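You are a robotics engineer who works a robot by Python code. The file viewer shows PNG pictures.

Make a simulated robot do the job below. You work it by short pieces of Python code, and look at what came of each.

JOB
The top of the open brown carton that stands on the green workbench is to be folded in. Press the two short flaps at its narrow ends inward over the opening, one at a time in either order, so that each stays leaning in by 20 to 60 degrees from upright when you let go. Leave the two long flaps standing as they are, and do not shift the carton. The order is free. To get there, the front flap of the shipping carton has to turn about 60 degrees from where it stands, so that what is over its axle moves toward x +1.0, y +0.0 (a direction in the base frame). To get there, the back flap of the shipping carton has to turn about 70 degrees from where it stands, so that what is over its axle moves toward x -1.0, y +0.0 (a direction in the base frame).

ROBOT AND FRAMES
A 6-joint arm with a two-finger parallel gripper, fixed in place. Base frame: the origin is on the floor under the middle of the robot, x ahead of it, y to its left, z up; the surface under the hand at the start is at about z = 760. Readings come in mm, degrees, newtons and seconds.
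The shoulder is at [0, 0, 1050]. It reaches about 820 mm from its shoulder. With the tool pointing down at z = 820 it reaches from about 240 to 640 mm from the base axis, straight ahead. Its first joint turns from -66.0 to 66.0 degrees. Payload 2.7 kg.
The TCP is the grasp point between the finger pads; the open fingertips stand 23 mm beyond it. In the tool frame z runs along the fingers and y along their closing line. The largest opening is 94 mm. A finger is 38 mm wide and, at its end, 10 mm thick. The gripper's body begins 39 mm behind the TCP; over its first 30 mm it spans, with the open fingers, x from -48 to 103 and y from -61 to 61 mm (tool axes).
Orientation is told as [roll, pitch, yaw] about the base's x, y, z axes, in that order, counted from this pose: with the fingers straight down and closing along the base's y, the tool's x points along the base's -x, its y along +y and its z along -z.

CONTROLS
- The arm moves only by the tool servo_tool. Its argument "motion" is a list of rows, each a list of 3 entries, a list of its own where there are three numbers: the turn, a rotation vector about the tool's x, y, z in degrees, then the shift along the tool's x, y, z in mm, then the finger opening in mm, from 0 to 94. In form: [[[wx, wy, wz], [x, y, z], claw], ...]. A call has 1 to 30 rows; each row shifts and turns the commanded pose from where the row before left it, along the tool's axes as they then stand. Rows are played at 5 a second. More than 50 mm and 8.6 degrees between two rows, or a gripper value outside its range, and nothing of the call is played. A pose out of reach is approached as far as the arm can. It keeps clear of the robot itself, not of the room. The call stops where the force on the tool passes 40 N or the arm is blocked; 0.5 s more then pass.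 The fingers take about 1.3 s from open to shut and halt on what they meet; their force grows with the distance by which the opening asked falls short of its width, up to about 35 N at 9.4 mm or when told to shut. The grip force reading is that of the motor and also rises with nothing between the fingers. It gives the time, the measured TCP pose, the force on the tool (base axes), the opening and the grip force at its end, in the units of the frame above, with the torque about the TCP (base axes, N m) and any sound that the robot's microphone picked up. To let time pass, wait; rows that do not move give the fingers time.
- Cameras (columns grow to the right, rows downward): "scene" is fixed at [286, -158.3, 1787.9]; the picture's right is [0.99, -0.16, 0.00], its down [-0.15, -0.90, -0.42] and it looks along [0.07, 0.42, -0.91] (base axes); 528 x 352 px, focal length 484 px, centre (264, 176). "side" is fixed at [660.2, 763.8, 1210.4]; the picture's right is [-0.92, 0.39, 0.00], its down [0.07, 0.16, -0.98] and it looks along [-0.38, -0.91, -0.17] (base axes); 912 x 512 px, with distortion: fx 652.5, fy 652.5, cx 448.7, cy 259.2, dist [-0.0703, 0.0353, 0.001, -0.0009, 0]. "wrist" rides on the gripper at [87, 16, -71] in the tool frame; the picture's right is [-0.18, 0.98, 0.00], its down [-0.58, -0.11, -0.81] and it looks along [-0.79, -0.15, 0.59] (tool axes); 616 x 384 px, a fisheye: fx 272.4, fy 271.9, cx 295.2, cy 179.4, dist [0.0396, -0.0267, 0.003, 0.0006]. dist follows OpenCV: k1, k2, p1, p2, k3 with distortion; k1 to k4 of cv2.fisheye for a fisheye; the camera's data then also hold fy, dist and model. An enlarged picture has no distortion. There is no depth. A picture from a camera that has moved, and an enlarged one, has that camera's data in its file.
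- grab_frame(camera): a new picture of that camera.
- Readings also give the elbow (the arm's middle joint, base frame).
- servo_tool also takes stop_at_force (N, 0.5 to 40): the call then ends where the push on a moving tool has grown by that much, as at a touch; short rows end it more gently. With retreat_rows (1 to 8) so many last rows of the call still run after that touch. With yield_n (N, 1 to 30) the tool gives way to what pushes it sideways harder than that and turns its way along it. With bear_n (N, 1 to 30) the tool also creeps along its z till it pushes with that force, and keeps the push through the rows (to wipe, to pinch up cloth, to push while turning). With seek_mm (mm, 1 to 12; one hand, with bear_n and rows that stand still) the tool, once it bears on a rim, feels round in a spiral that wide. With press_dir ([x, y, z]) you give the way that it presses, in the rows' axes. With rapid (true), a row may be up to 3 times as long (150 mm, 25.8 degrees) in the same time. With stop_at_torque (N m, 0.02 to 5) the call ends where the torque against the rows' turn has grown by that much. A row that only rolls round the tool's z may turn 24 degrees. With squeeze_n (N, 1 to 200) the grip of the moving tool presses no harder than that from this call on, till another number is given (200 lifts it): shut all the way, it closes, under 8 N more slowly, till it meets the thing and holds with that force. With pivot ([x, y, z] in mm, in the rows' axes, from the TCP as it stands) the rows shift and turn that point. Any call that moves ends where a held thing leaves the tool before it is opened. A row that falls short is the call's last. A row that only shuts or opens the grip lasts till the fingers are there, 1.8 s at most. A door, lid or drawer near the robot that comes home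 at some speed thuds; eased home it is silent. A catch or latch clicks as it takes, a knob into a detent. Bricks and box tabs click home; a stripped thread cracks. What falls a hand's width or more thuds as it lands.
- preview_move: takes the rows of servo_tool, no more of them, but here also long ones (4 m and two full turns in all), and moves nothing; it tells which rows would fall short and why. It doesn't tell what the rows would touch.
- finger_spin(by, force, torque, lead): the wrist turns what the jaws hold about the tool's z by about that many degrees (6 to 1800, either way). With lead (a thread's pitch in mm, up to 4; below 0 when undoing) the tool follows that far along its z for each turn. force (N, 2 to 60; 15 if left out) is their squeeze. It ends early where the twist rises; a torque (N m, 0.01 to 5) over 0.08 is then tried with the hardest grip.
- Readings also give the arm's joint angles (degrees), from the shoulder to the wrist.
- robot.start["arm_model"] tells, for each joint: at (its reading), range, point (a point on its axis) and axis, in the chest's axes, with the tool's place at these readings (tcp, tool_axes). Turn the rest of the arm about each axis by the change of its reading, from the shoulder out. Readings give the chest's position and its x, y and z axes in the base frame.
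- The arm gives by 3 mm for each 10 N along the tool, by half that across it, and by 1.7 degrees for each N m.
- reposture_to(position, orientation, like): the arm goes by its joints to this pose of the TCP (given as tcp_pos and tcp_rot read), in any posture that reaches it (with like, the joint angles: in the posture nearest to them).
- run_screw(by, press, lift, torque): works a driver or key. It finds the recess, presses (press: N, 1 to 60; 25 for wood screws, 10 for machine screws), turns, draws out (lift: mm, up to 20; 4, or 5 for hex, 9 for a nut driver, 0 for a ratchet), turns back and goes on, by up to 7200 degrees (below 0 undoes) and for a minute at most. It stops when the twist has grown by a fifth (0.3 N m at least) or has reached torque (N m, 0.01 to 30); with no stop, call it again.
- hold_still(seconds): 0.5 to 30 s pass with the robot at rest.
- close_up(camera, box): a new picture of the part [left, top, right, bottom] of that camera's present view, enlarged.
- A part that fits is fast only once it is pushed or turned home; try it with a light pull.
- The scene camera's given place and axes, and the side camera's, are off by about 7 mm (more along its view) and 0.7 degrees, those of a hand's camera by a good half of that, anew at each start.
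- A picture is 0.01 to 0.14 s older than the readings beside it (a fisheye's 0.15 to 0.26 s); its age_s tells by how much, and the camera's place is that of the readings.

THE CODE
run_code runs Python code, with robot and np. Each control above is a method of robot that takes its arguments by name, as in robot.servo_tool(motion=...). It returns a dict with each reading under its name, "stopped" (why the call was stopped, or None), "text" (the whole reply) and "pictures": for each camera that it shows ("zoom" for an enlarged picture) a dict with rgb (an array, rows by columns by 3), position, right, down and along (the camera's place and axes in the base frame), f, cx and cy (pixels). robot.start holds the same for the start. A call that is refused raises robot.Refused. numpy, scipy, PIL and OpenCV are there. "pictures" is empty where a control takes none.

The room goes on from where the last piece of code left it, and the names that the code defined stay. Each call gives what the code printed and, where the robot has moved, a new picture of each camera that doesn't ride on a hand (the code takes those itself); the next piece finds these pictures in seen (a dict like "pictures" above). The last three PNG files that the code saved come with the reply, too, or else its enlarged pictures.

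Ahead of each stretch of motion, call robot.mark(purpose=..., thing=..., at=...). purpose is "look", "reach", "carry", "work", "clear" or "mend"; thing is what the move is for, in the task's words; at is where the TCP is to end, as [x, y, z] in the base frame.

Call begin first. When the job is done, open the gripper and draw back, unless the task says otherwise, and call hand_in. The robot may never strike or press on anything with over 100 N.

Request:
begin()

```text
The code runs in /workdir/runs/start0.
t: 0.0
tcp_pos: [379.1, 109.7, 1121.7]
tcp_rot: [0.0, 0.0, 0.0]
ft_force: [0.5, -0.4, 0.5]
torque: [0.0, 0.03, -0.02]
width: 94.3
gripper_force: 0.1
joint angles: [-23.2, 9.0, 0.0, 98.3, 0.0, 72.7, 23.2]
elbow: [74.5, 27.9, 1361.8]
chest position: [-1.4, -1.2, 1049.7]
chest axes: [[1.0, -0.0002, 0.0], [0.0002, 1.0, 0.0], [0.0, 0.0, 1.0]]
at 0 s; pictures: scene, side
```

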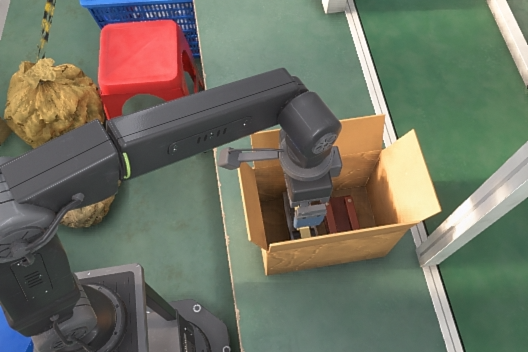

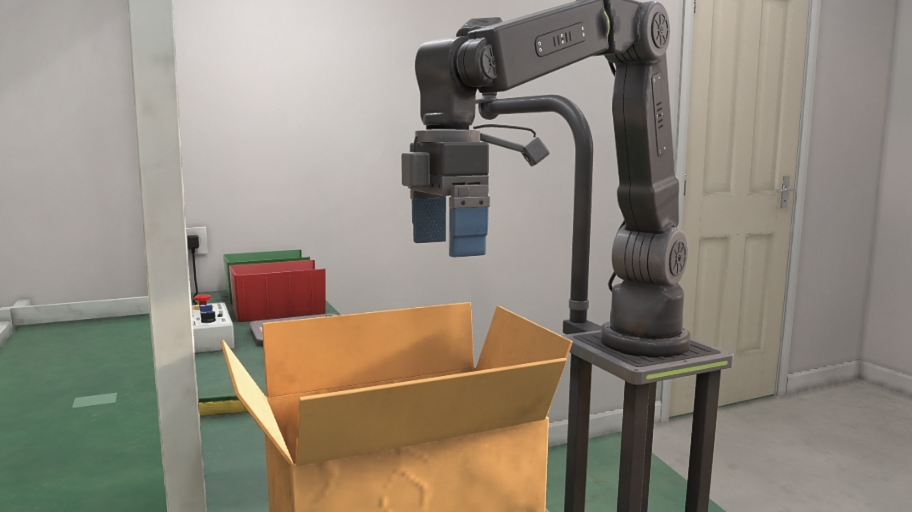

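```python
from PIL import Image
print(robot.start.keys())
print(robot.start["arm_model"])
for k,p in robot.start["pictures"].items():
    print(k,{a:b for a,b in p.items() if a!='rgb'})
a=robot.close_up(camera="scene",box=[220,100,460,290])
b=robot.close_up(camera="side",box=[200,280,600,512])
w=robot.grab_frame(camera="wrist")
for n,r in (('a',a),('b',b),('w',w)):
    for k,p in r['pictures'].items():
        print(k,p['rgb'].shape,{a:b for a,b in p.items() if a!='rgb'})
        Image.fromarray(p['rgb']).save(n+'.png')
```

```text
dict_keys(['stopped', 'text', 't', 'tcp_pos', 'tcp_rot', 'ft_force', 'torque', 'width', 'gripper_force', 'joint angles', 'elbow', 'chest position', 'chest axes', 'pictures', 'arm_model'])
{'at': [-23.22, 9.02, 0.0, 98.32, 0.0, 72.66, 23.22], 'range': [[-64.0, 64.0], [-84.0, 118.0], [0.0, 0.0], [2.0, 147.0], [-164.0, 164.0], [-115.0, 115.0], [-172.0, 172.0]], 'point': [[0.0, 0.0, -117.0], [0.0, 0.0, 0.0], [13.8, 5.9, 94.8], [71.7, 30.8, 311.6], [169.3, 72.6, 308.0], [379.3, 109.8, 243.1], [379.3, 109.8, 178.1]], 'axis': [[0.0, 0.0, -1.0], [-0.3942, 0.919, 0.0], [0.0, 0.0, 0.0], [-0.3942, 0.919, 0.0], [0.8772, 0.3763, -0.2982], [-0.3942, 0.919, 0.0], [-0.0001, 0.0, -1.0]], 'slides': [False, False, False, False, False, False, False], 'tcp': [379.3, 109.8, 71.1], 'tool_axes': [[-1.0, 0.0001, 0.0001], [0.0001, 1.0, 0.0], [-0.0001, 0.0, -1.0]]}
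scene {'position': array([ 286. , -158.3, 1787.9]), 'right': array([ 0.9871, -0.1601,  0.    ]), 'down': array([-0.1453, -0.8956, -0.4205]), 'along': array([ 0.0673,  0.4151, -0.9073]), 'f': 483.6, 'cx': 264.0, 'cy': 176.0, 'age_s': 0.12}
wrist {'position': array([ 291.8,  125.1, 1192.1]), 'right': array([1.838e-01, 9.829e-01, 5.000e-04]), 'down': array([ 0.5831, -0.1094,  0.8049]), 'along': array([ 0.7913, -0.1477, -0.5933]), 'f': 272.4, 'cx': 295.2, 'cy': 179.4, 'fy': 271.9, 'dist': array([ 0.0396, -0.0267,  0.003 ,  0.0006]), 'model': 'fisheye', 'age_s': 0.176}
side {'position': array([ 660.2,  763.8, 1210.4]), 'right': array([-0.9204,  0.3909,  0.    ]), 'down': array([ 0.0684,  0.161 , -0.9846]), 'along': array([-0.3849, -0.9062, -0.1749]), 'f': 652.5, 'cx': 448.7, 'cy': 259.2, 'fy': 652.5, 'dist': array([-0.0703,  0.0353,  0.001 , -0.0009,  0.    ]), 'model': 'radial', 'age_s': 0.09}
zoom (352, 528, 3) {'position': array([ 286. , -158.3, 1787.9]), 'right': array([ 0.9871, -0.1601,  0.    ]), 'down': array([-0.1453, -0.8956, -0.4205]), 'along': array([ 0.0673,  0.4151, -0.9073]), 'f': 895.9, 'cx': 123.2, 'cy': 140.8, 'age_s': 0.12}
zoom (514, 912, 3) {'position': array([ 660.2,  763.8, 1210.4]), 'right': array([-0.9204,  0.3909,  0.    ]), 'down': array([ 0.0684,  0.161 , -0.9846]), 'along': array([-0.3849, -0.9062, -0.1749]), 'f': 1420.1, 'cx': 564.0, 'cy': -45.5, 'age_s': 0.09}
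wrist (384, 616, 3) {'position': array([ 291.8,  125.1, 1192.1]), 'right': array([1.838e-01, 9.829e-01, 5.000e-04]), 'down': array([ 0.5831, -0.1094,  0.8049]), 'along': array([ 0.7913, -0.1477, -0.5933]), 'f': 272.4, 'cx': 295.2, 'cy': 179.4, 'fy': 271.9, 'dist': array([ 0.0396, -0.0267,  0.003 ,  0.0006]), 'model': 'fisheye', 'age_s': 0.176}
at 0 s; pictures: a.png, b.png, w.png
```

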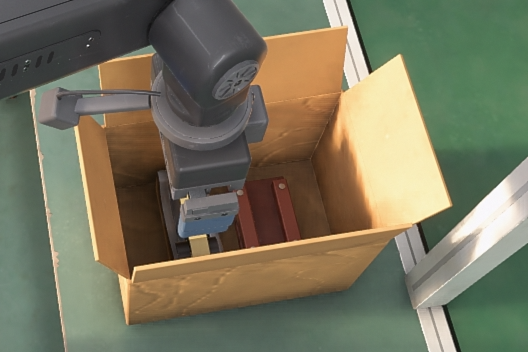

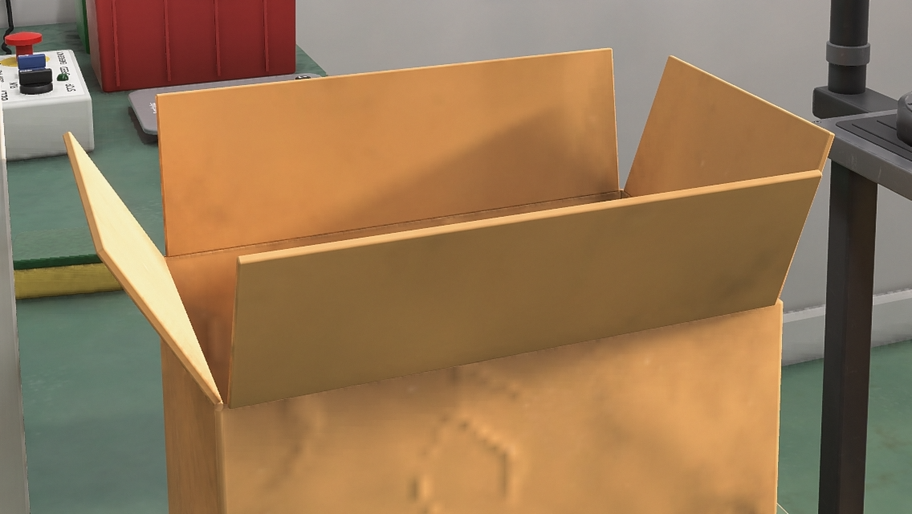

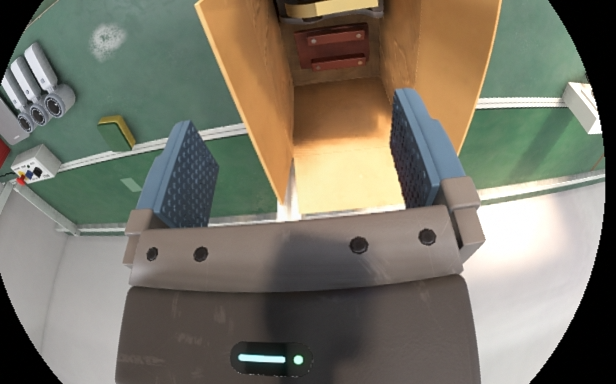

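```python
A=a['pictures']['zoom'];B=b['pictures']['zoom']
def ray(p,uv):
    d=p['right']*(uv[0]-p['cx'])/p['f']+p['down']*(uv[1]-p['cy'])/p['f']+p['along']
    return np.array(p['position'],float),d/np.linalg.norm(d)
def tri(*obs):
    M=np.zeros((3,3));v=np.zeros(3);rs=[ray(*o) for o in obs]
    for o,d in rs:
        P=np.eye(3)-np.outer(d,d);M+=P;v+=P@o
    X=np.linalg.solve(M,v)
    return X,[round(float(np.linalg.norm(np.cross(X-o,d))),1) for o,d in rs]
def proj(p,X):
    d=np.array(X,float)-p['position'];z=d@p['along']
    return np.array([p['cx']+p['f']*(d@p['right'])/z,p['cy']+p['f']*(d@p['down'])/z])
pts={'back top +y':((401,54),(100,252)),'back top -y':((452,205),(67,132)),'back hinge +y':((342,92),(220,404)),
'front top -y':((97,261),(670,56)),'front hinge -y':((131,280),(624,192)),'front hinge +y':((105,127),(780,301)),
'long+y top -x':((99,63),(821,172)),'long+y top +x':((347,27),(239,258)),'long-y top -x':((133,269),(611,48)),'long-y top +x':((411,224),(158,95))}
for k,(u,v) in pts.items():
    X,e=tri((A,u),(B,v));print(k,X.round(1),e)
z1=robot.close_up(camera="scene",box=[225,195,315,285])['pictures']['zoom']
z2=robot.close_up(camera="scene",box=[350,105,470,265])['pictures']['zoom']
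z3=robot.close_up(camera="side",box=[380,100,600,280])['pictures']['zoom']
for i,z in enumerate((z1,z2,z3)):
    Image.fromarray(z['rgb']).resize((z['rgb'].shape[1]*(2 if i<2 else 1),z['rgb'].shape[0]*(2 if i<2 else 1)),Image.LANCZOS).save(f'z{i}.png')
```

```text
back top +y [ 627.7  245.5 1014.4] [3.9, 3.9]
back top -y [ 627.8   83.1 1013.8] [4.0, 4.0]
back hinge +y [585.4 246.3 945.9] [1.7, 1.7]
front top -y [ 303.3   80.4 1016.7] [2.4, 2.4]
front hinge -y [332.9  80.4 941.4] [0.6, 0.6]
front hinge +y [333.2 246.  944.1] [1.0, 1.0]
long+y top -x [ 335.2  280.8 1016.4] [2.4, 2.4]
long+y top +x [ 582.8  282.6 1018.3] [2.6, 2.6]
long-y top -x [ 333.4   66.8 1021. ] [2.2, 2.2]
long-y top +x [ 583.1   68.8 1022.5] [2.8, 2.8]
at 0 s; pictures: z0.png, z1.png, z2.png
```

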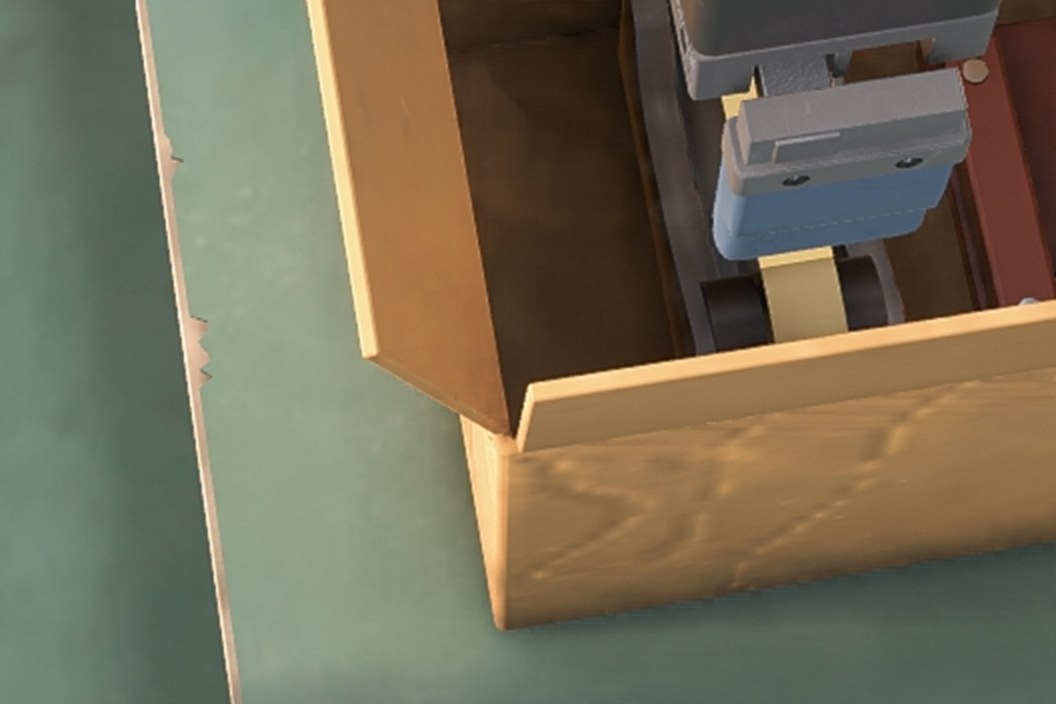

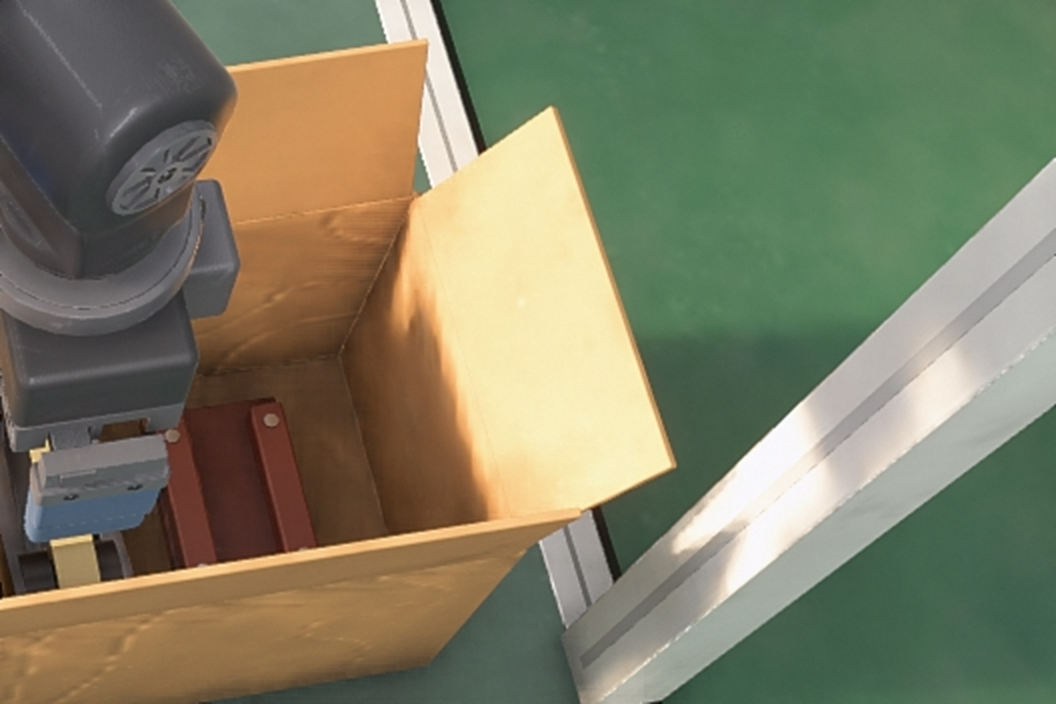

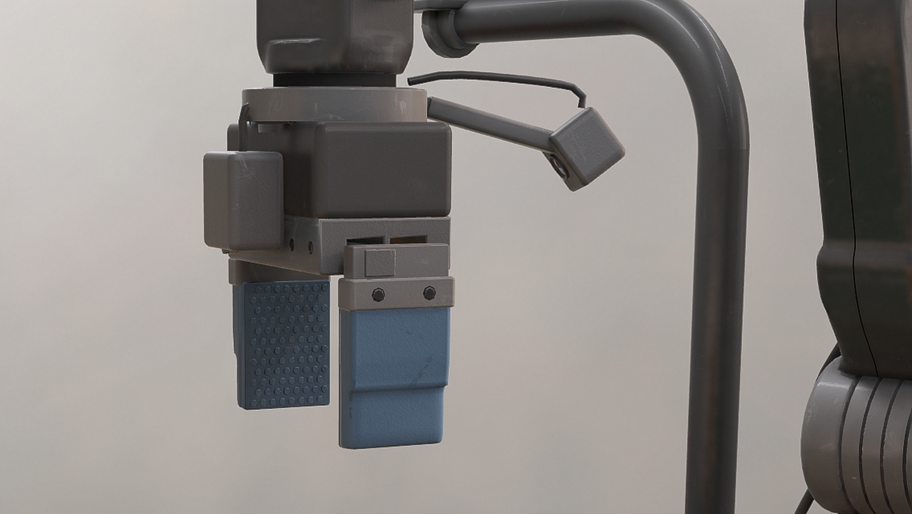

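```python
T=np.array(robot.start['tcp_pos'])
for name,d,uv in (('+y outer +x',(19,57,-23),(345,449)),('+y outer -x',(-19,57,-23),(443,443)),('-y inner +x',(19,-47,-23),(243,410)),('-y inner -x',(-19,-47,-23),(330,404))):
    print(name,proj(z3,T+d).round(1),uv)
for name,d,uv in (('-y outer -x',(-19,-57,-23),(720/2,262/2)),('-y outer +x',(19,-57,-23),(918/2,232/2))):
    print(name,proj(z1,T+d).round(1),uv, z1['f'])
def onz(p,uv,z):
    o,d=ray(p,uv);return o+d*(z-o[2])/d[2]
for uv in ((562/2,637/2),(405,275),(413,309),(443,304)):
    print('post',onz(z2 if uv[0]<300 else A,uv,785).round(0),onz(z2 if uv[0]<300 else A,uv,760).round(0))
print('carton foot',onz(A,(127,325),760),onz(A,(350,289),760))
import cv2
W=w['pictures']['wrist']
def projf(p,X):
    d=np.array(X,float)-p['position'];c=np.array([d@p['right'],d@p['down'],d@p['along']])
    r=np.hypot(c[0],c[1]);th=np.arctan2(r,c[2]);k=p['dist']
    td=th*(1+k[0]*th**2+k[1]*th**4+k[2]*th**6+k[3]*th**8)
    return np.array([p['cx']+p['f']*td*c[0]/r,p['cy']+p['fy']*td*c[1]/r])
im=cv2.resize(W['rgb'],None,fx=2,fy=2,interpolation=cv2.INTER_CUBIC)
for k,(u,v) in pts.items():
    X,e=tri((A,u),(B,v));q=projf(W,X)*2
    cv2.circle(im,(int(q[0]),int(q[1])),4,(255,0,0),1)
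Image.fromarray(im).save('w.png')
```

```text
+y outer +x [359.4 443.3] (345, 449)
+y outer -x [454.5 436.4] (443, 443)
-y inner +x [257.3 403.8] (243, 410)
-y inner -x [342.7 398.5] (330, 404)
-y outer -x [344.2 163. ] (360.0, 131.0) 1891.2
-y outer +x [442.3 147.6] (459.0, 116.0) 1891.2
post [652.  77. 785.] [661.  83. 760.]
post [654.  80. 785.] [663.  86. 760.]
post [651.  40. 785.] [660.  45. 760.]
post [687.  40. 785.] [697.  45. 760.]
carton foot [329.04241095  79.89473732 760.        ] [594.46917505  79.95019913 760.        ]
at 0 s; pictures: w.png
```

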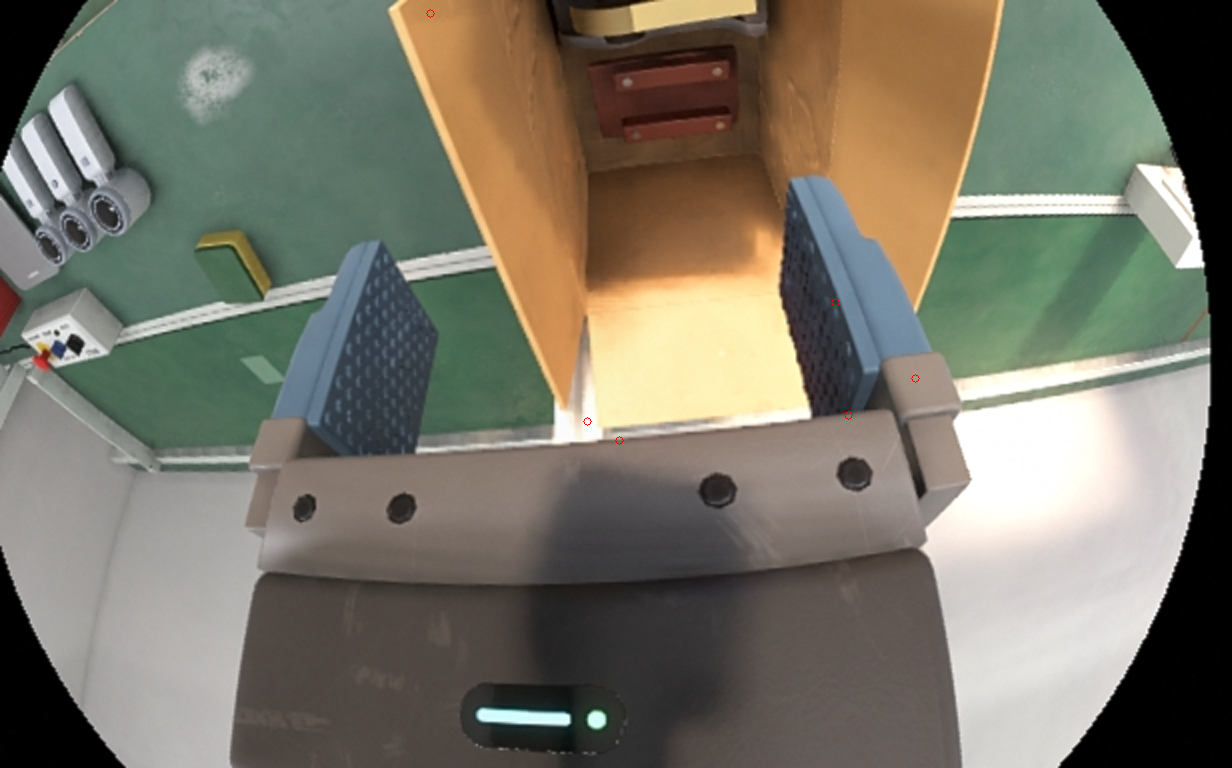

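```python
from scipy.optimize import least_squares
from scipy.spatial.transform import Rotation as Rot
def corr(p,c):
    q=dict(p);R=Rot.from_rotvec(np.radians(c[3:])).as_matrix()
    q['position']=np.array(p['position'])+c[:3]
    for k in ('right','down','along'): q[k]=R@np.array(p[k])
    return q
def model(m):
    cx,cy,yaw,L,Wd,H,F,af,ab,ap,am=m
    s=lambda a:np.sin(np.radians(a));c=lambda a:np.cos(np.radians(a))
    P={}
    for n,sg in (('+y',1),('-y',-1)):
        P['back top '+n]=(L/2-F*s(ab),sg*(Wd/2-2),H+F*c(ab))
        P['front top '+n]=(-L/2+F*s(af),sg*(Wd/2-2),H+F*c(af))
        P['back hinge '+n]=(L/2,sg*Wd/2,H);P['front hinge '+n]=(-L/2,sg*Wd/2,H)
    for n,sg in (('+x',1),('-x',-1)):
        P['long+y top '+n]=(sg*(L/2-2),Wd/2-F*s(ap),H+F*c(ap))
        P['long-y top '+n]=(sg*(L/2-2),-Wd/2+F*s(am),H+F*c(am))
    R=Rot.from_euler('z',yaw,degrees=True).as_matrix()
    return {k:R@np.array(v)+[cx,cy,0] for k,v in P.items()}
obs=[]
for k,(u,v) in pts.items(): obs+= [(0,A,k,u,1.5),(1,B,k,v,1.5)]
obs+=[(1,B,'back hinge -y',(166,258),2),(1,B,'front top +y',(833,135),1.5)]
for k,u in (('long-y top -x',(393,10)),('long-y top +x',(563,408)),('back hinge -y',(587,316)),('back top -y',(597,427))): obs.append((2,W,k,np.array(u)/2,1))
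for d,u in (((19,57,-23),(345,449)),((-19,57,-23),(443,443)),((19,-47,-23),(243,410)),((-19,-47,-23),(330,404))): obs.append((1,z3,T+d,u,2.5))
for d,u in (((-19,-57,-23),(360,131)),((19,-57,-23),(459,116))): obs.append((0,z1,T+d,u,3))
for d,u in (((-19,-47,-23),(381,241)),((19,-47,-23),(437,330)),((-19,47,-23),(789,179)),((19,47,-23),(779,285))): obs.append((2,W,T+d,np.array(u)/2,2.5))
def res(x):
    P=model(x[:11]);C=x[11:].reshape(3,6);r=[]
    for ci,p,k,u,s in obs:
        X=P[k] if isinstance(k,str) else k
        q=corr(p,C[ci]);r+=list(((projf(q,X) if ci==2 else proj(q,X))-u)/s)
    sg=np.array([[5,5,5,.5,.5,.5]]*2+[[3,3,3,.3,.3,.3]])
    return np.r_[r,(C/sg).ravel()]
x0=np.r_[[459,163,0,252,166,943,81,-22,-31,-26,-9],np.zeros(18)]
S=least_squares(res,x0);np.set_printoptions(suppress=True,precision=2,linewidth=150)
print(S.x[:11]);print(np.sqrt(np.diag(np.linalg.inv(S.jac.T@S.jac)))[:11]);print(S.x[11:].reshape(3,6));print(S.fun)
M0=S.x[:11].copy();C=S.x[11:].reshape(3,6).copy()
for k,v in model(M0).items():print(k,v)
Ac=corr(A,C[0])
for uv in ((405,275),(413,309),(443,304),(127,325),(350,289)): print(onz(Ac,uv,770))
```

```text
[449.46 151.54   0.   253.38 165.34 939.9   81.25 -20.43 -31.44 -25.42  -9.02]
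[0.73 0.93 0.22 1.22 1.13 0.98 0.59 0.51 0.38 0.49 0.62]
[[ 0.64 -3.25 -8.11 -0.4   0.63  0.03]
 [-2.    0.39 -0.44 -0.15  0.2  -0.2 ]
 [-3.67  1.9   3.79  0.03 -0.05 -0.09]]
[-0.82  0.   -0.03 -0.49 -1.05  0.79 -0.21  1.2   0.23 -0.57  1.85  0.5   0.84 -0.73  0.9   0.27 -0.32  0.23 -0.51 -0.8  -0.32 -0.07 -1.5   0.17
 -0.   -0.15  0.32 -0.06  0.   -0.32 -1.02 -0.01  1.3   0.1   0.42  0.36  0.22  0.65 -0.48 -0.45 -0.93 -0.49 -0.08 -0.46 -0.12 -1.33  0.32  1.5
 -1.12 -0.97  0.89  0.22  0.69  0.14 -0.4  -0.14  0.92 -0.09  0.34  0.26 -0.07  0.23 -0.09  0.01  0.58 -0.57  1.04  0.85 -0.81 -0.36 -0.78  1.69
  0.13 -0.65 -1.62 -0.79  1.26  0.06 -0.4   0.08 -0.09 -0.3   0.4  -0.4  -1.22  0.63  1.26  0.11 -0.16 -0.31]
back top +y [ 618.52  232.22 1009.23]
front top +y [ 294.4   232.2  1016.04]
back hinge +y [576.14 234.22 939.9 ]
front hinge +y [322.76 234.2  939.9 ]
back top -y [ 618.53   70.88 1009.23]
front top -y [ 294.41   70.86 1016.04]
back hinge -y [576.15  68.88 939.9 ]
front hinge -y [322.77  68.86 939.9 ]
long+y top +x [ 574.14  269.09 1013.29]
long-y top +x [ 574.16   56.14 1020.15]
long+y top -x [ 324.76  269.08 1013.29]
long-y top -x [ 324.77   56.13 1020.15]
[643.95  70.29 770.  ]
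[641.48  30.43 770.  ]
[676.77  30.47 770.  ]
[317.68  65.01 770.  ]
[577.07  64.55 770.  ]
at 0 s; pictures: none, as the robot has not moved
```

```python
R0=np.diag([-1.,1,-1])
def Rof(rpy): return Rot.from_euler('xyz',rpy,degrees=True).as_matrix()@R0
def rows_of(p0,rpy0,poses,claw):
    p=np.array(p0,float);R=Rof(rpy0);rows=[]
    for i,(q,rpy) in enumerate(poses):
        Rn=Rof(rpy);q=np.array(q,float)
        rows.append([Rot.from_matrix(R.T@Rn).as_rotvec(degrees=True).tolist(),(R.T@(q-p)).tolist(),float(claw[i] if hasattr(claw,'__len__') else claw)])
        p,R=q,Rn
    return rows
from math import comb
def bez(cp,n,ease=True):
    cp=np.array(cp,float);k=len(cp)-1;t=np.linspace(0,1,400)
    c=sum(comb(k,i)*np.outer(t**i*(1-t)**(k-i),cp[i]) for i in range(k+1))
    s=np.r_[0,np.cumsum(np.linalg.norm(np.diff(c[:,:3],axis=0),axis=1))]
    u=np.arange(1,n+1)/n
    if ease:u=0.3*u+0.7*(3*u*u-2*u**3)
    out=np.stack([np.interp(u*s[-1],s,c[:,j]) for j in range(c.shape[1])],1)
    return [(o[:3],[0,o[3],0]) for o in out]
YC=152;HF=322.8;HB=576.1;HZ=940
def front_pose(a,r=64):
    s,c=np.sin(np.radians(a)),np.cos(np.radians(a))
    return (np.array([HF+r*s-1.0*c-19,YC,HZ+r*c+1.0*s+23]),[0,0,0])
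app=bez([[*T,0],[290,150,1112,0],[255,YC,1100,0],[266,YC,1024,0]],9)
press=[([279,YC,1025.5],[0,0,0]),([291,YC,1026.6],[0,0,0])]+[front_pose(a) for a in range(0,61,10)]
for p in app+press:print(p)
print(robot.preview_move(motion=rows_of(T,[0,0,0],app+press,0))['text'])
for pit in (-15,-20,-25):
    print(pit,Rof([0,pit,0])[:,2],robot.preview_move(motion=rows_of(T,[0,0,0],[([560,155,1075],[0,pit,0]),([640,155,1060],[0,pit,0]),([646,155,1025],[0,pit,0])],0))['text'])
```

```text
(array([ 369.44,  114.01, 1120.61]), [0, np.float64(0.0), 0])
(array([ 352.92,  121.13, 1118.51]), [0, np.float64(0.0), 0])
(array([ 331.43,  129.82, 1114.99]), [0, np.float64(0.0), 0])
(array([ 307.13,  138.79, 1108.74]), [0, np.float64(0.0), 0])
(array([ 283.55,  146.4 , 1096.59]), [0, np.float64(0.0), 0])
(array([ 268.28,  150.6 , 1075.59]), [0, np.float64(0.0), 0])
(array([ 264.12,  151.78, 1052.64]), [0, np.float64(0.0), 0])
(array([ 264.73,  151.98, 1034.56]), [0, np.float64(0.0), 0])
(array([ 266.,  152., 1024.]), [0, np.float64(0.0), 0])
([279, 152, 1025.5], [0, 0, 0])
([291, 152, 1026.6], [0, 0, 0])
(array([ 302.8,  152. , 1027. ]), [0, 0, 0])
(array([ 313.93,  152.  , 1026.2 ]), [0, 0, 0])
(array([ 324.75,  152.  , 1023.48]), [0, 0, 0])
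(array([ 334.93,  152.  , 1018.93]), [0, 0, 0])
(array([ 344.17,  152.  , 1012.67]), [0, 0, 0])
(array([ 352.18,  152.  , 1004.9 ]), [0, 0, 0])
(array([358.73, 152.  , 995.87]), [0, 0, 0])
every row is in reach
-15 [ 0.26  0.   -0.97] every row is in reach
-20 [ 0.34  0.   -0.94] every row is in reach
-25 [ 0.42  0.   -0.91] every row is in reach
at 0 s; pictures: scene, side
```

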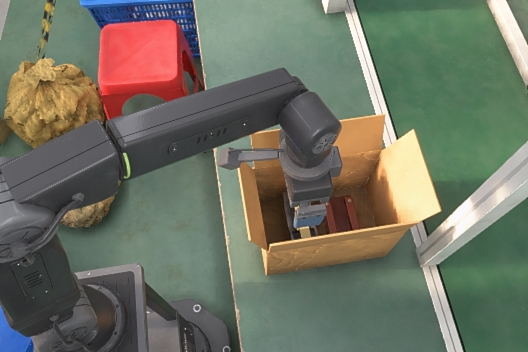

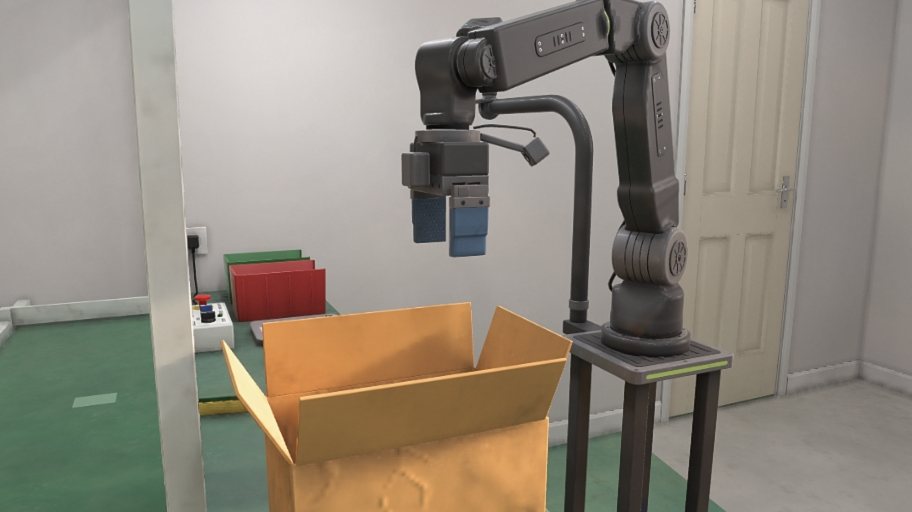

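```python
robot.mark(purpose="reach",thing="front flap of the carton",at=[266,YC,1024])
r=robot.servo_tool(motion=rows_of(T,[0,0,0],app,0),squeeze_n=15)
print(r['text'])
def shots():
    global A2,B2,W2
    A2=robot.close_up(camera="scene",box=[220,100,460,290])['pictures']['zoom']
    B2=robot.close_up(camera="side",box=[200,280,600,512])['pictures']['zoom']
    W2=robot.grab_frame(camera="wrist")['pictures']['wrist']
    for n,p in (('a',A2),('b',B2),('w',W2)): Image.fromarray(p['rgb']).save(n+'.png')
shots()
```

```text
t: 2.3
tcp_pos: [266.1, 153.0, 1022.4]
tcp_rot: [0.0, -0.1, -0.1]
ft_force: [-0.4, -0.6, -0.4]
torque: [-0.01, -0.01, 0.0]
width: 54.9
gripper_force: 0.2
joint angles: [-38.8, 0.8, 0.0, 127.2, -0.1, 51.9, 39.0]
elbow: [29.3, 20.4, 1368.9]
joints allow a turn about the tool's z of: [130.0, -210.0]
chest position: [-1.4, -1.2, 1049.7]
chest axes: [[1.0, 0.0, 0.0], [0.0, 1.0, 0.0], [0.0, 0.0, 1.0]]
at 3 s; pictures: scene, side, a.png, b.png, w.png
```

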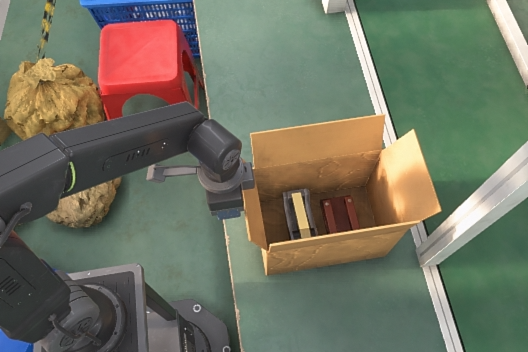

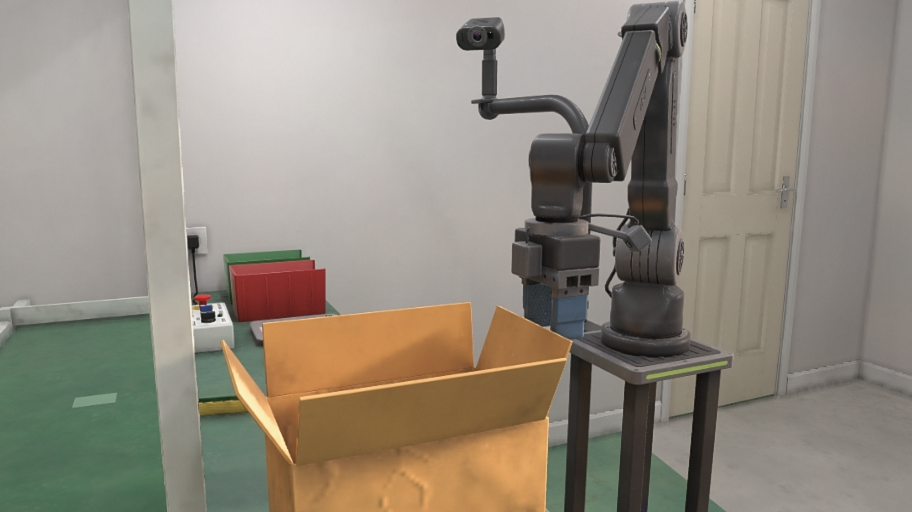

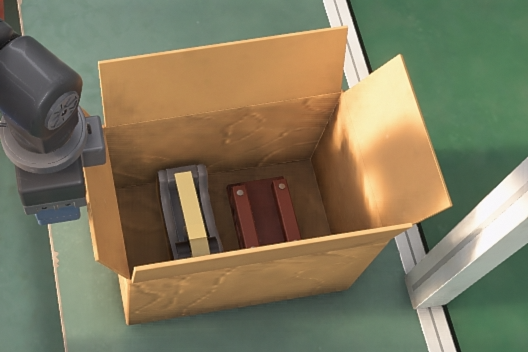

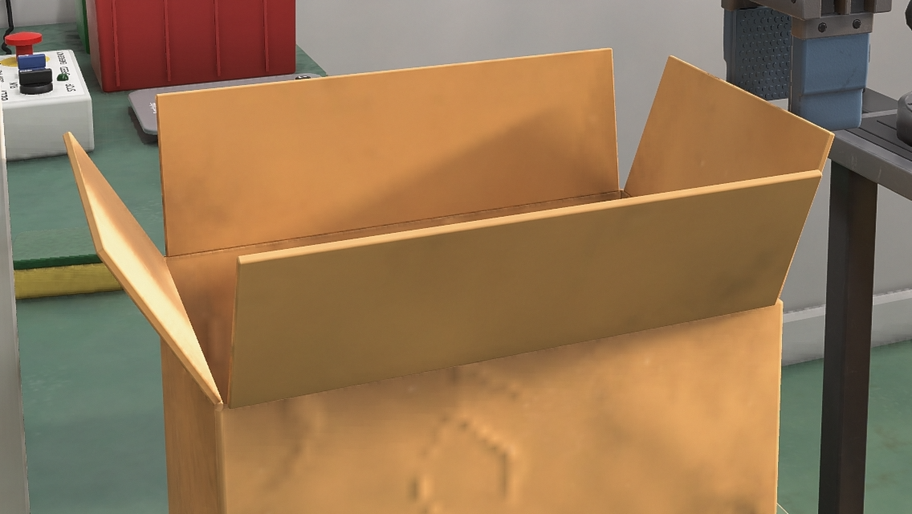

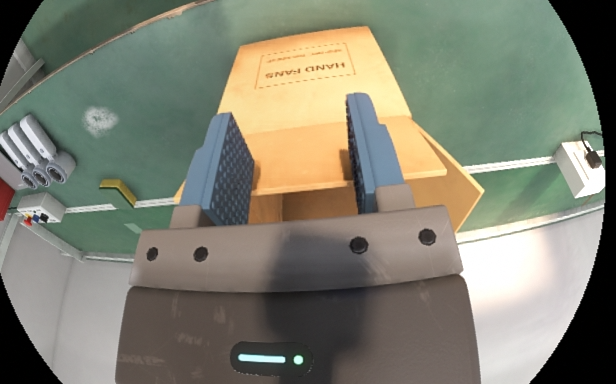

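```python
g=robot.grab_frame(camera="wrist");print(g['text'],g.keys())
W2=g['pictures']['wrist'];Wc=corr(W2,C[2])
im=cv2.resize(W2['rgb'],None,fx=2,fy=2,interpolation=cv2.INTER_CUBIC)
P=model(M0)
for k in ('front top','front hinge'):
    for t in np.linspace(0,1,15):
        q=projf(Wc,P[k+' +y']*t+P[k+' -y']*(1-t))*2
        cv2.circle(im,(int(q[0]),int(q[1])),3,(255,0,0),1)
for sy in (-1,1):
  for sx in (-1,1):
    q=projf(Wc,np.array(r['tcp_pos'])+[19*sx,27.4*sy,-23])*2
    cv2.circle(im,(int(q[0]),int(q[1])),3,(0,255,0),1)
Image.fromarray(im).save('w.png')
```

```text
taken dict_keys(['stopped', 'text', 'taken', 'pictures'])
at 5 s; pictures: w.png
```

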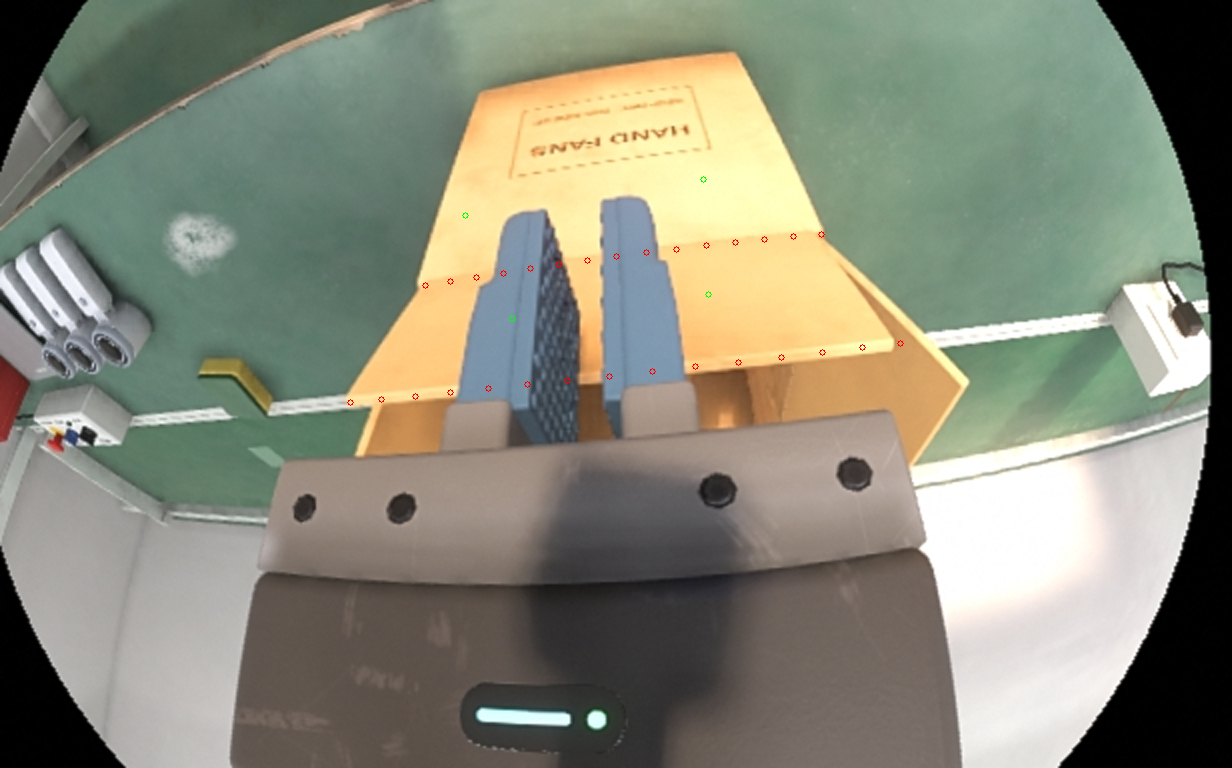

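```python
robot.mark(purpose="work",thing="front flap of the carton",at=[float(v) for v in press[-1][0]])
r=robot.servo_tool(motion=rows_of([266,YC,1024],[0,0,0],press,0),stop_at_force=8)
print(r['text'])
shots()
```

```text
t: 9.2
tcp_pos: [359.0, 151.3, 995.5]
tcp_rot: [0.0, -0.1, 0.0]
ft_force: [0.3, -0.7, 0.4]
torque: [-0.02, -0.02, 0.01]
width: 0.0
gripper_force: 9.4
joint angles: [-30.1, 17.1, 0.0, 112.2, -0.1, 50.6, 30.3]
elbow: [106.3, 62.8, 1350.6]
joints allow a turn about the tool's z of: [140.0, -200.0]
chest position: [-1.4, -1.2, 1049.7]
chest axes: [[1.0, 0.0, 0.0], [0.0, 1.0, 0.0], [0.0, 0.0, 1.0]]
at 9 s; pictures: scene, side, a.png, b.png, w.png
```

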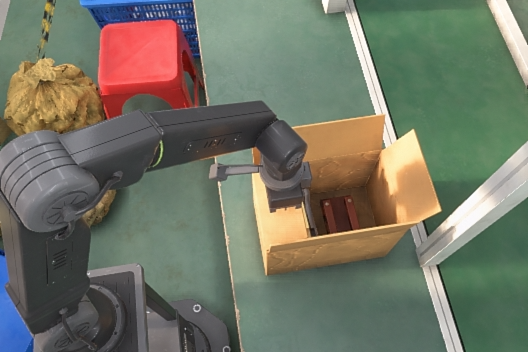

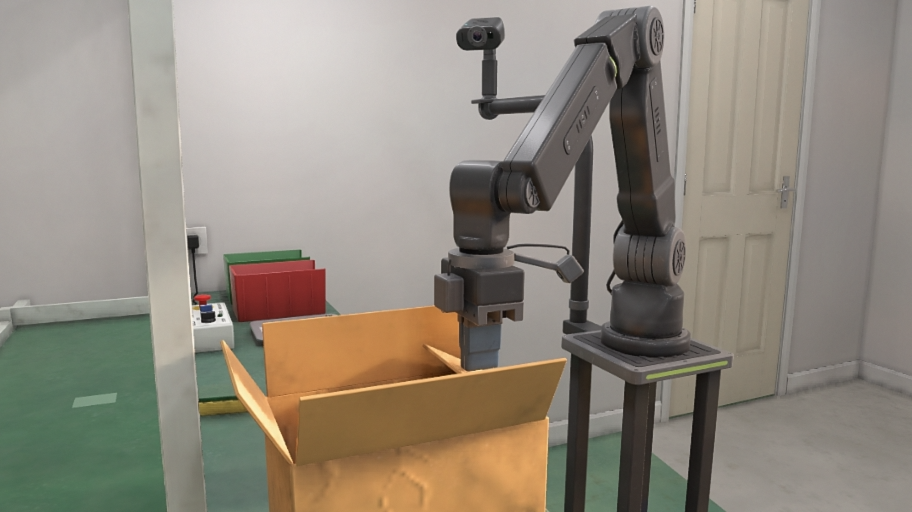

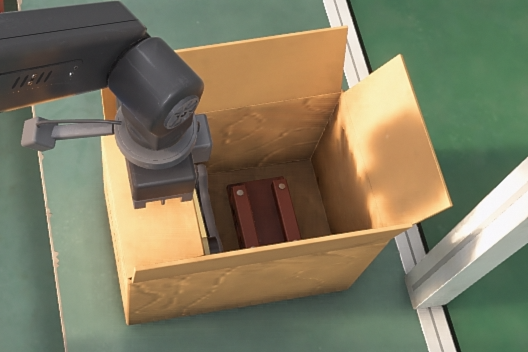

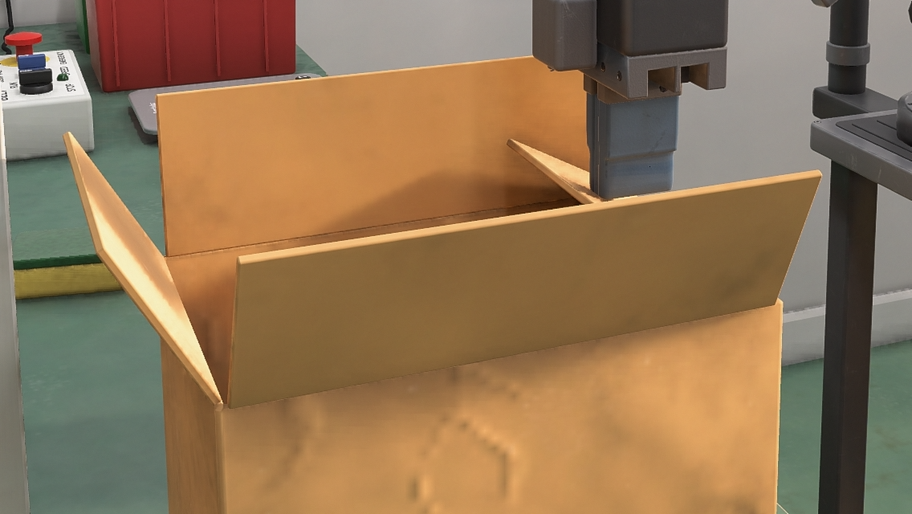

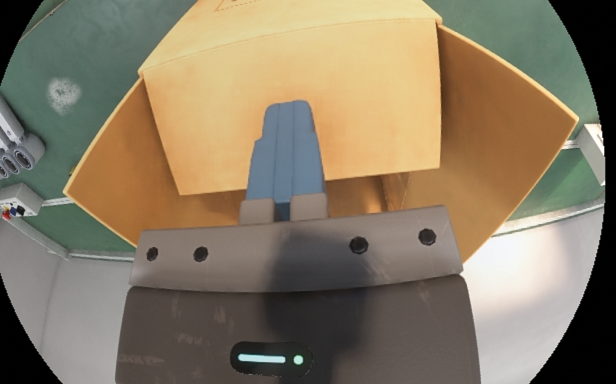

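```python
def ang(key,p,ci,uv):
    q=corr(p,C[ci]);best=[]
    for a_ in np.arange(-40,100,0.25):
        m=M0.copy();m[7]=m[8]=a_;X=model(m)[key]
        best.append((float(np.linalg.norm((projf(q,X) if ci==2 else proj(q,X))-uv)),float(a_)))
    e,a_=min(best);return a_,round(e,1)
print('pressed',ang('front top -y',B2,1,(509,142)),ang('front top -y',W2,2,(180,195)),ang('front top +y',W2,2,(440,167)))
rel=[([354,YC,1005],[0,0,0]),([349,YC,1016],[0,0,0]),([345,YC,1027],[0,0,0]),([344,YC,1038],[0,0,0])]
robot.mark(purpose="clear",thing="front flap of the carton",at=rel[-1][0])
r=robot.servo_tool(motion=rows_of(press[-1][0],[0,0,0],rel,0))
print(r['text'])
import time;time.sleep(0.4)
shots()
```

```text
pressed (61.5, 2.8) (60.75, 3.0) (63.25, 0.9)
t: 10.5
tcp_pos: [345.4, 152.0, 1037.5]
tcp_rot: [-0.1, -0.2, 0.0]
ft_force: [-0.4, 0.2, 0.5]
torque: [0.02, -0.02, -0.01]
width: 0.0
gripper_force: 9.3
joint angles: [-31.3, 11.0, 0.0, 111.7, -0.1, 57.2, 31.4]
elbow: [78.8, 46.2, 1357.6]
joints allow a turn about the tool's z of: [140.0, -200.0]
chest position: [-1.4, -1.2, 1049.7]
chest axes: [[1.0, 0.0, 0.0], [0.0, 1.0, 0.0], [0.0, 0.0, 1.0]]
at 11 s; pictures: scene, side, a.png, b.png, w.png
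```

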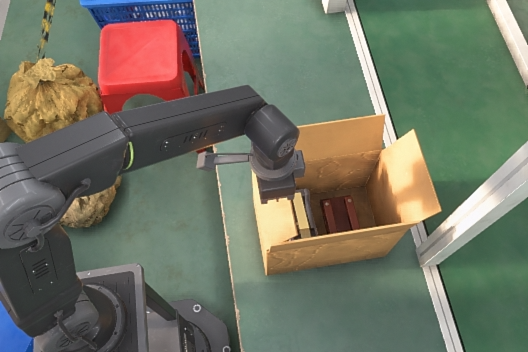

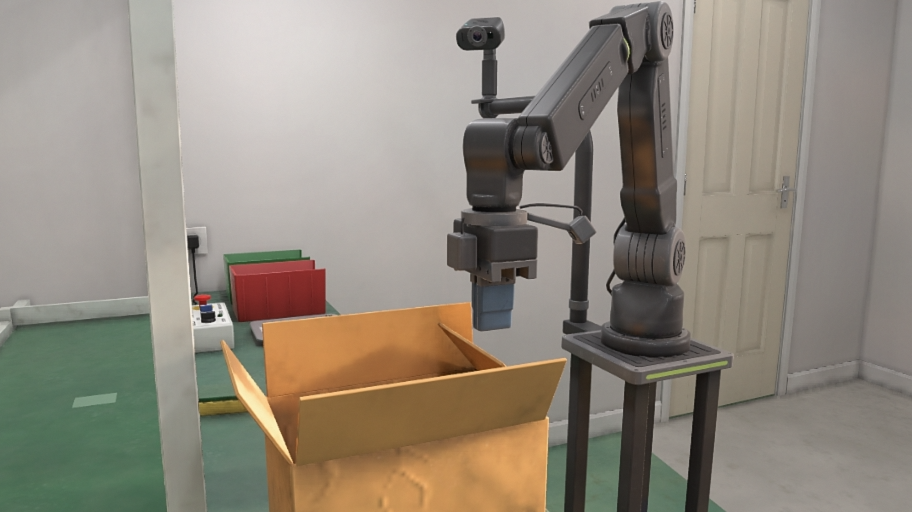

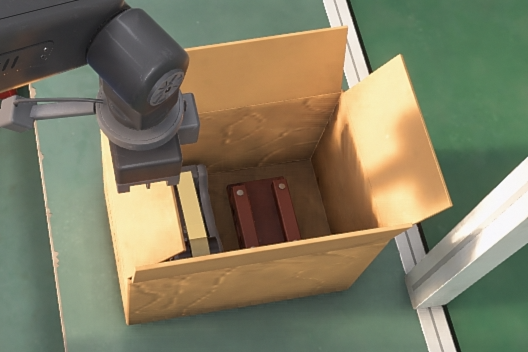

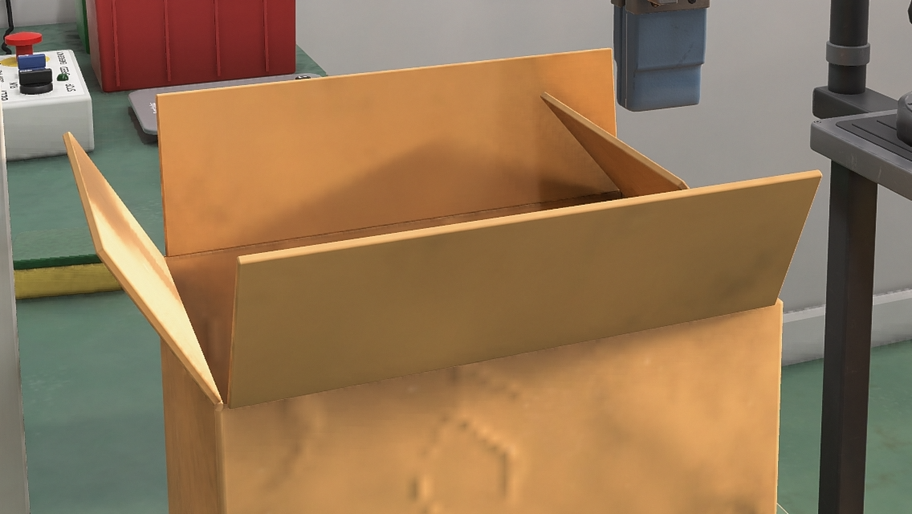

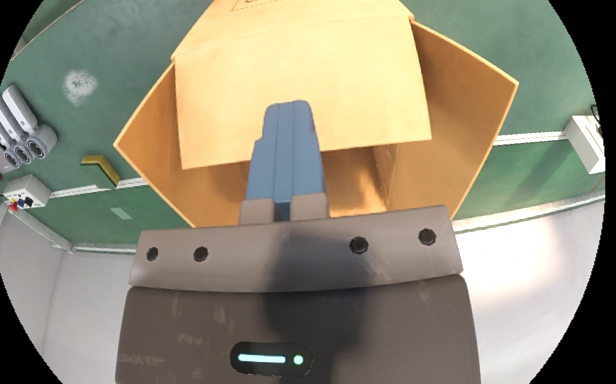

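```python
print('free',ang('front top -y',B2,1,(544,95)),ang('front top -y',A2,0,(186,250)),ang('front top -y',W2,2,(183,169)),ang('front top +y',W2,2,(431,139)))
def back_pose(a,gap=0,r=64):
    th=float(np.interp(a,[-31.4,60],[18,0]))
    s,c=np.sin(np.radians(a)),np.cos(np.radians(a));R=Rof([0,-th,0]);tx,tz=R[:,0],R[:,2]
    h=np.array([HB,YC,HZ]);u=np.array([-s,0,c]);n=np.array([c,0,s])
    corner=h+81*u+(81-r)*tz-(1+gap)*tx if a<th else h+r*u+(1+gap)*n
    return (corner-19*tx-23*tz,[0,-th,0])
pre=back_pose(-31.4,gap=8)
app2=bez([[344,YC,1038,0],[370,YC,1080,-3],[590,YC,1072,-18],[632,YC,1095,-18],[*pre[0],-18]],14)
press2=[back_pose(a_) for a_ in (-31.4,-21,-10,0,10,20,30,40,48,56,63)]
for p in app2+press2:
    R=Rof(p[1]);print(p[0],round(p[1][1],1),'corners',p[0]+19*R[:,0]+23*R[:,2],p[0]-19*R[:,0]+23*R[:,2])
print(robot.preview_move(motion=rows_of(rel[-1][0],[0,0,0],app2+press2,0))['text'])
B3=robot.close_up(camera="side",box=[200,280,600,512])['pictures']['zoom']
```

```text
free (38.75, 3.2) (39.0, 0.3) (37.5, 1.8) (43.5, 2.3)
[ 351.42  152.   1045.35] -0.7 corners [ 332.71  152.   1022.11] [ 370.71  152.   1022.59]
[ 366.26  152.   1052.75] -1.9 corners [ 348.05  152.   1029.11] [ 386.03  152.   1030.41]
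[ 387.05  152.   1058.97] -3.5 corners [ 369.49  152.   1034.85] [ 407.42  152.   1037.19]
[ 412.32  152.   1064.05] -5.3 corners [ 395.54  152.   1039.38] [ 433.37  152.   1042.91]
[ 440.86  152.   1068.1 ] -7.3 corners [ 424.94  152.   1042.88] [ 462.63  152.   1047.7 ]
[ 471.57  152.   1071.25] -9.3 corners [ 456.54  152.   1045.47] [ 494.04  152.   1051.63]
[ 503.38  152.   1073.47] -11.3 corners [ 489.26  152.   1047.19] [ 526.52  152.   1054.65]
[ 535.24  152.   1074.62] -13.2 corners [ 522.01  152.   1047.89] [ 559.    152.   1056.58]
[ 566.1   152.   1074.29] -15.0 corners [ 553.69  152.   1047.17] [ 590.4   152.   1056.98]
[ 594.78  152.   1071.47] -16.4 corners [ 583.05  152.   1044.04] [ 619.51  152.   1054.78]
[ 619.3   152.   1063.84] -17.5 corners [ 608.07  152.   1036.2 ] [ 644.32  152.   1047.6 ]
[ 634.97  152.   1049.22] -17.9 corners [ 623.96  152.   1021.49] [ 660.12  152.   1033.18]
[ 641.04  152.   1033.81] -18.0 corners [ 630.07  152.   1006.06] [ 666.21  152.   1017.8 ]
[ 643.08  152.   1023.5 ] -18.0 corners [632.11 152.   995.75] [ 668.25  152.   1007.49]
[ 635.47  152.   1021.02] -18.0 corners [624.51 152.   993.28] [ 660.65  152.   1005.02]
[ 622.71  152.   1026.89] -16.0 corners [610.76 152.   999.55] [ 647.3   152.   1009.99]
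[ 608.16  152.   1030.36] -13.8 corners [ 595.19  152.   1003.5 ] [ 632.09  152.   1012.55]
[ 594.45  152.   1030.97] -11.8 corners [ 580.56  152.   1004.57] [ 617.75  152.   1012.35]
[ 580.76  152.   1029.11] -9.8 corners [ 565.97  152.   1003.2 ] [ 603.41  152.   1009.7 ]
[ 570.82  152.   1025.87] -7.9 corners [ 555.15  152.   1000.48] [ 592.79  152.   1005.69]
[ 561.5   152.   1020.76] -5.9 corners [544.97 152.   995.93] [582.76 152.   999.84]
[ 553.1   152.   1013.92] -3.9 corners [535.73 152.   989.67] [573.64 152.   992.28]
[ 547.24  152.   1007.33] -2.4 corners [529.21 152.   983.57] [567.18 152.   985.13]
[542.28 152.   999.88] -0.8 corners [523.6  152.   976.62] [561.6  152.   977.14]
[538.53 152.   992.95] -0.0 corners [519.53 152.   969.95] [557.53 152.   969.95]
every row is in reach
at 11 s; pictures: scene, side, 030_zoom.png
```

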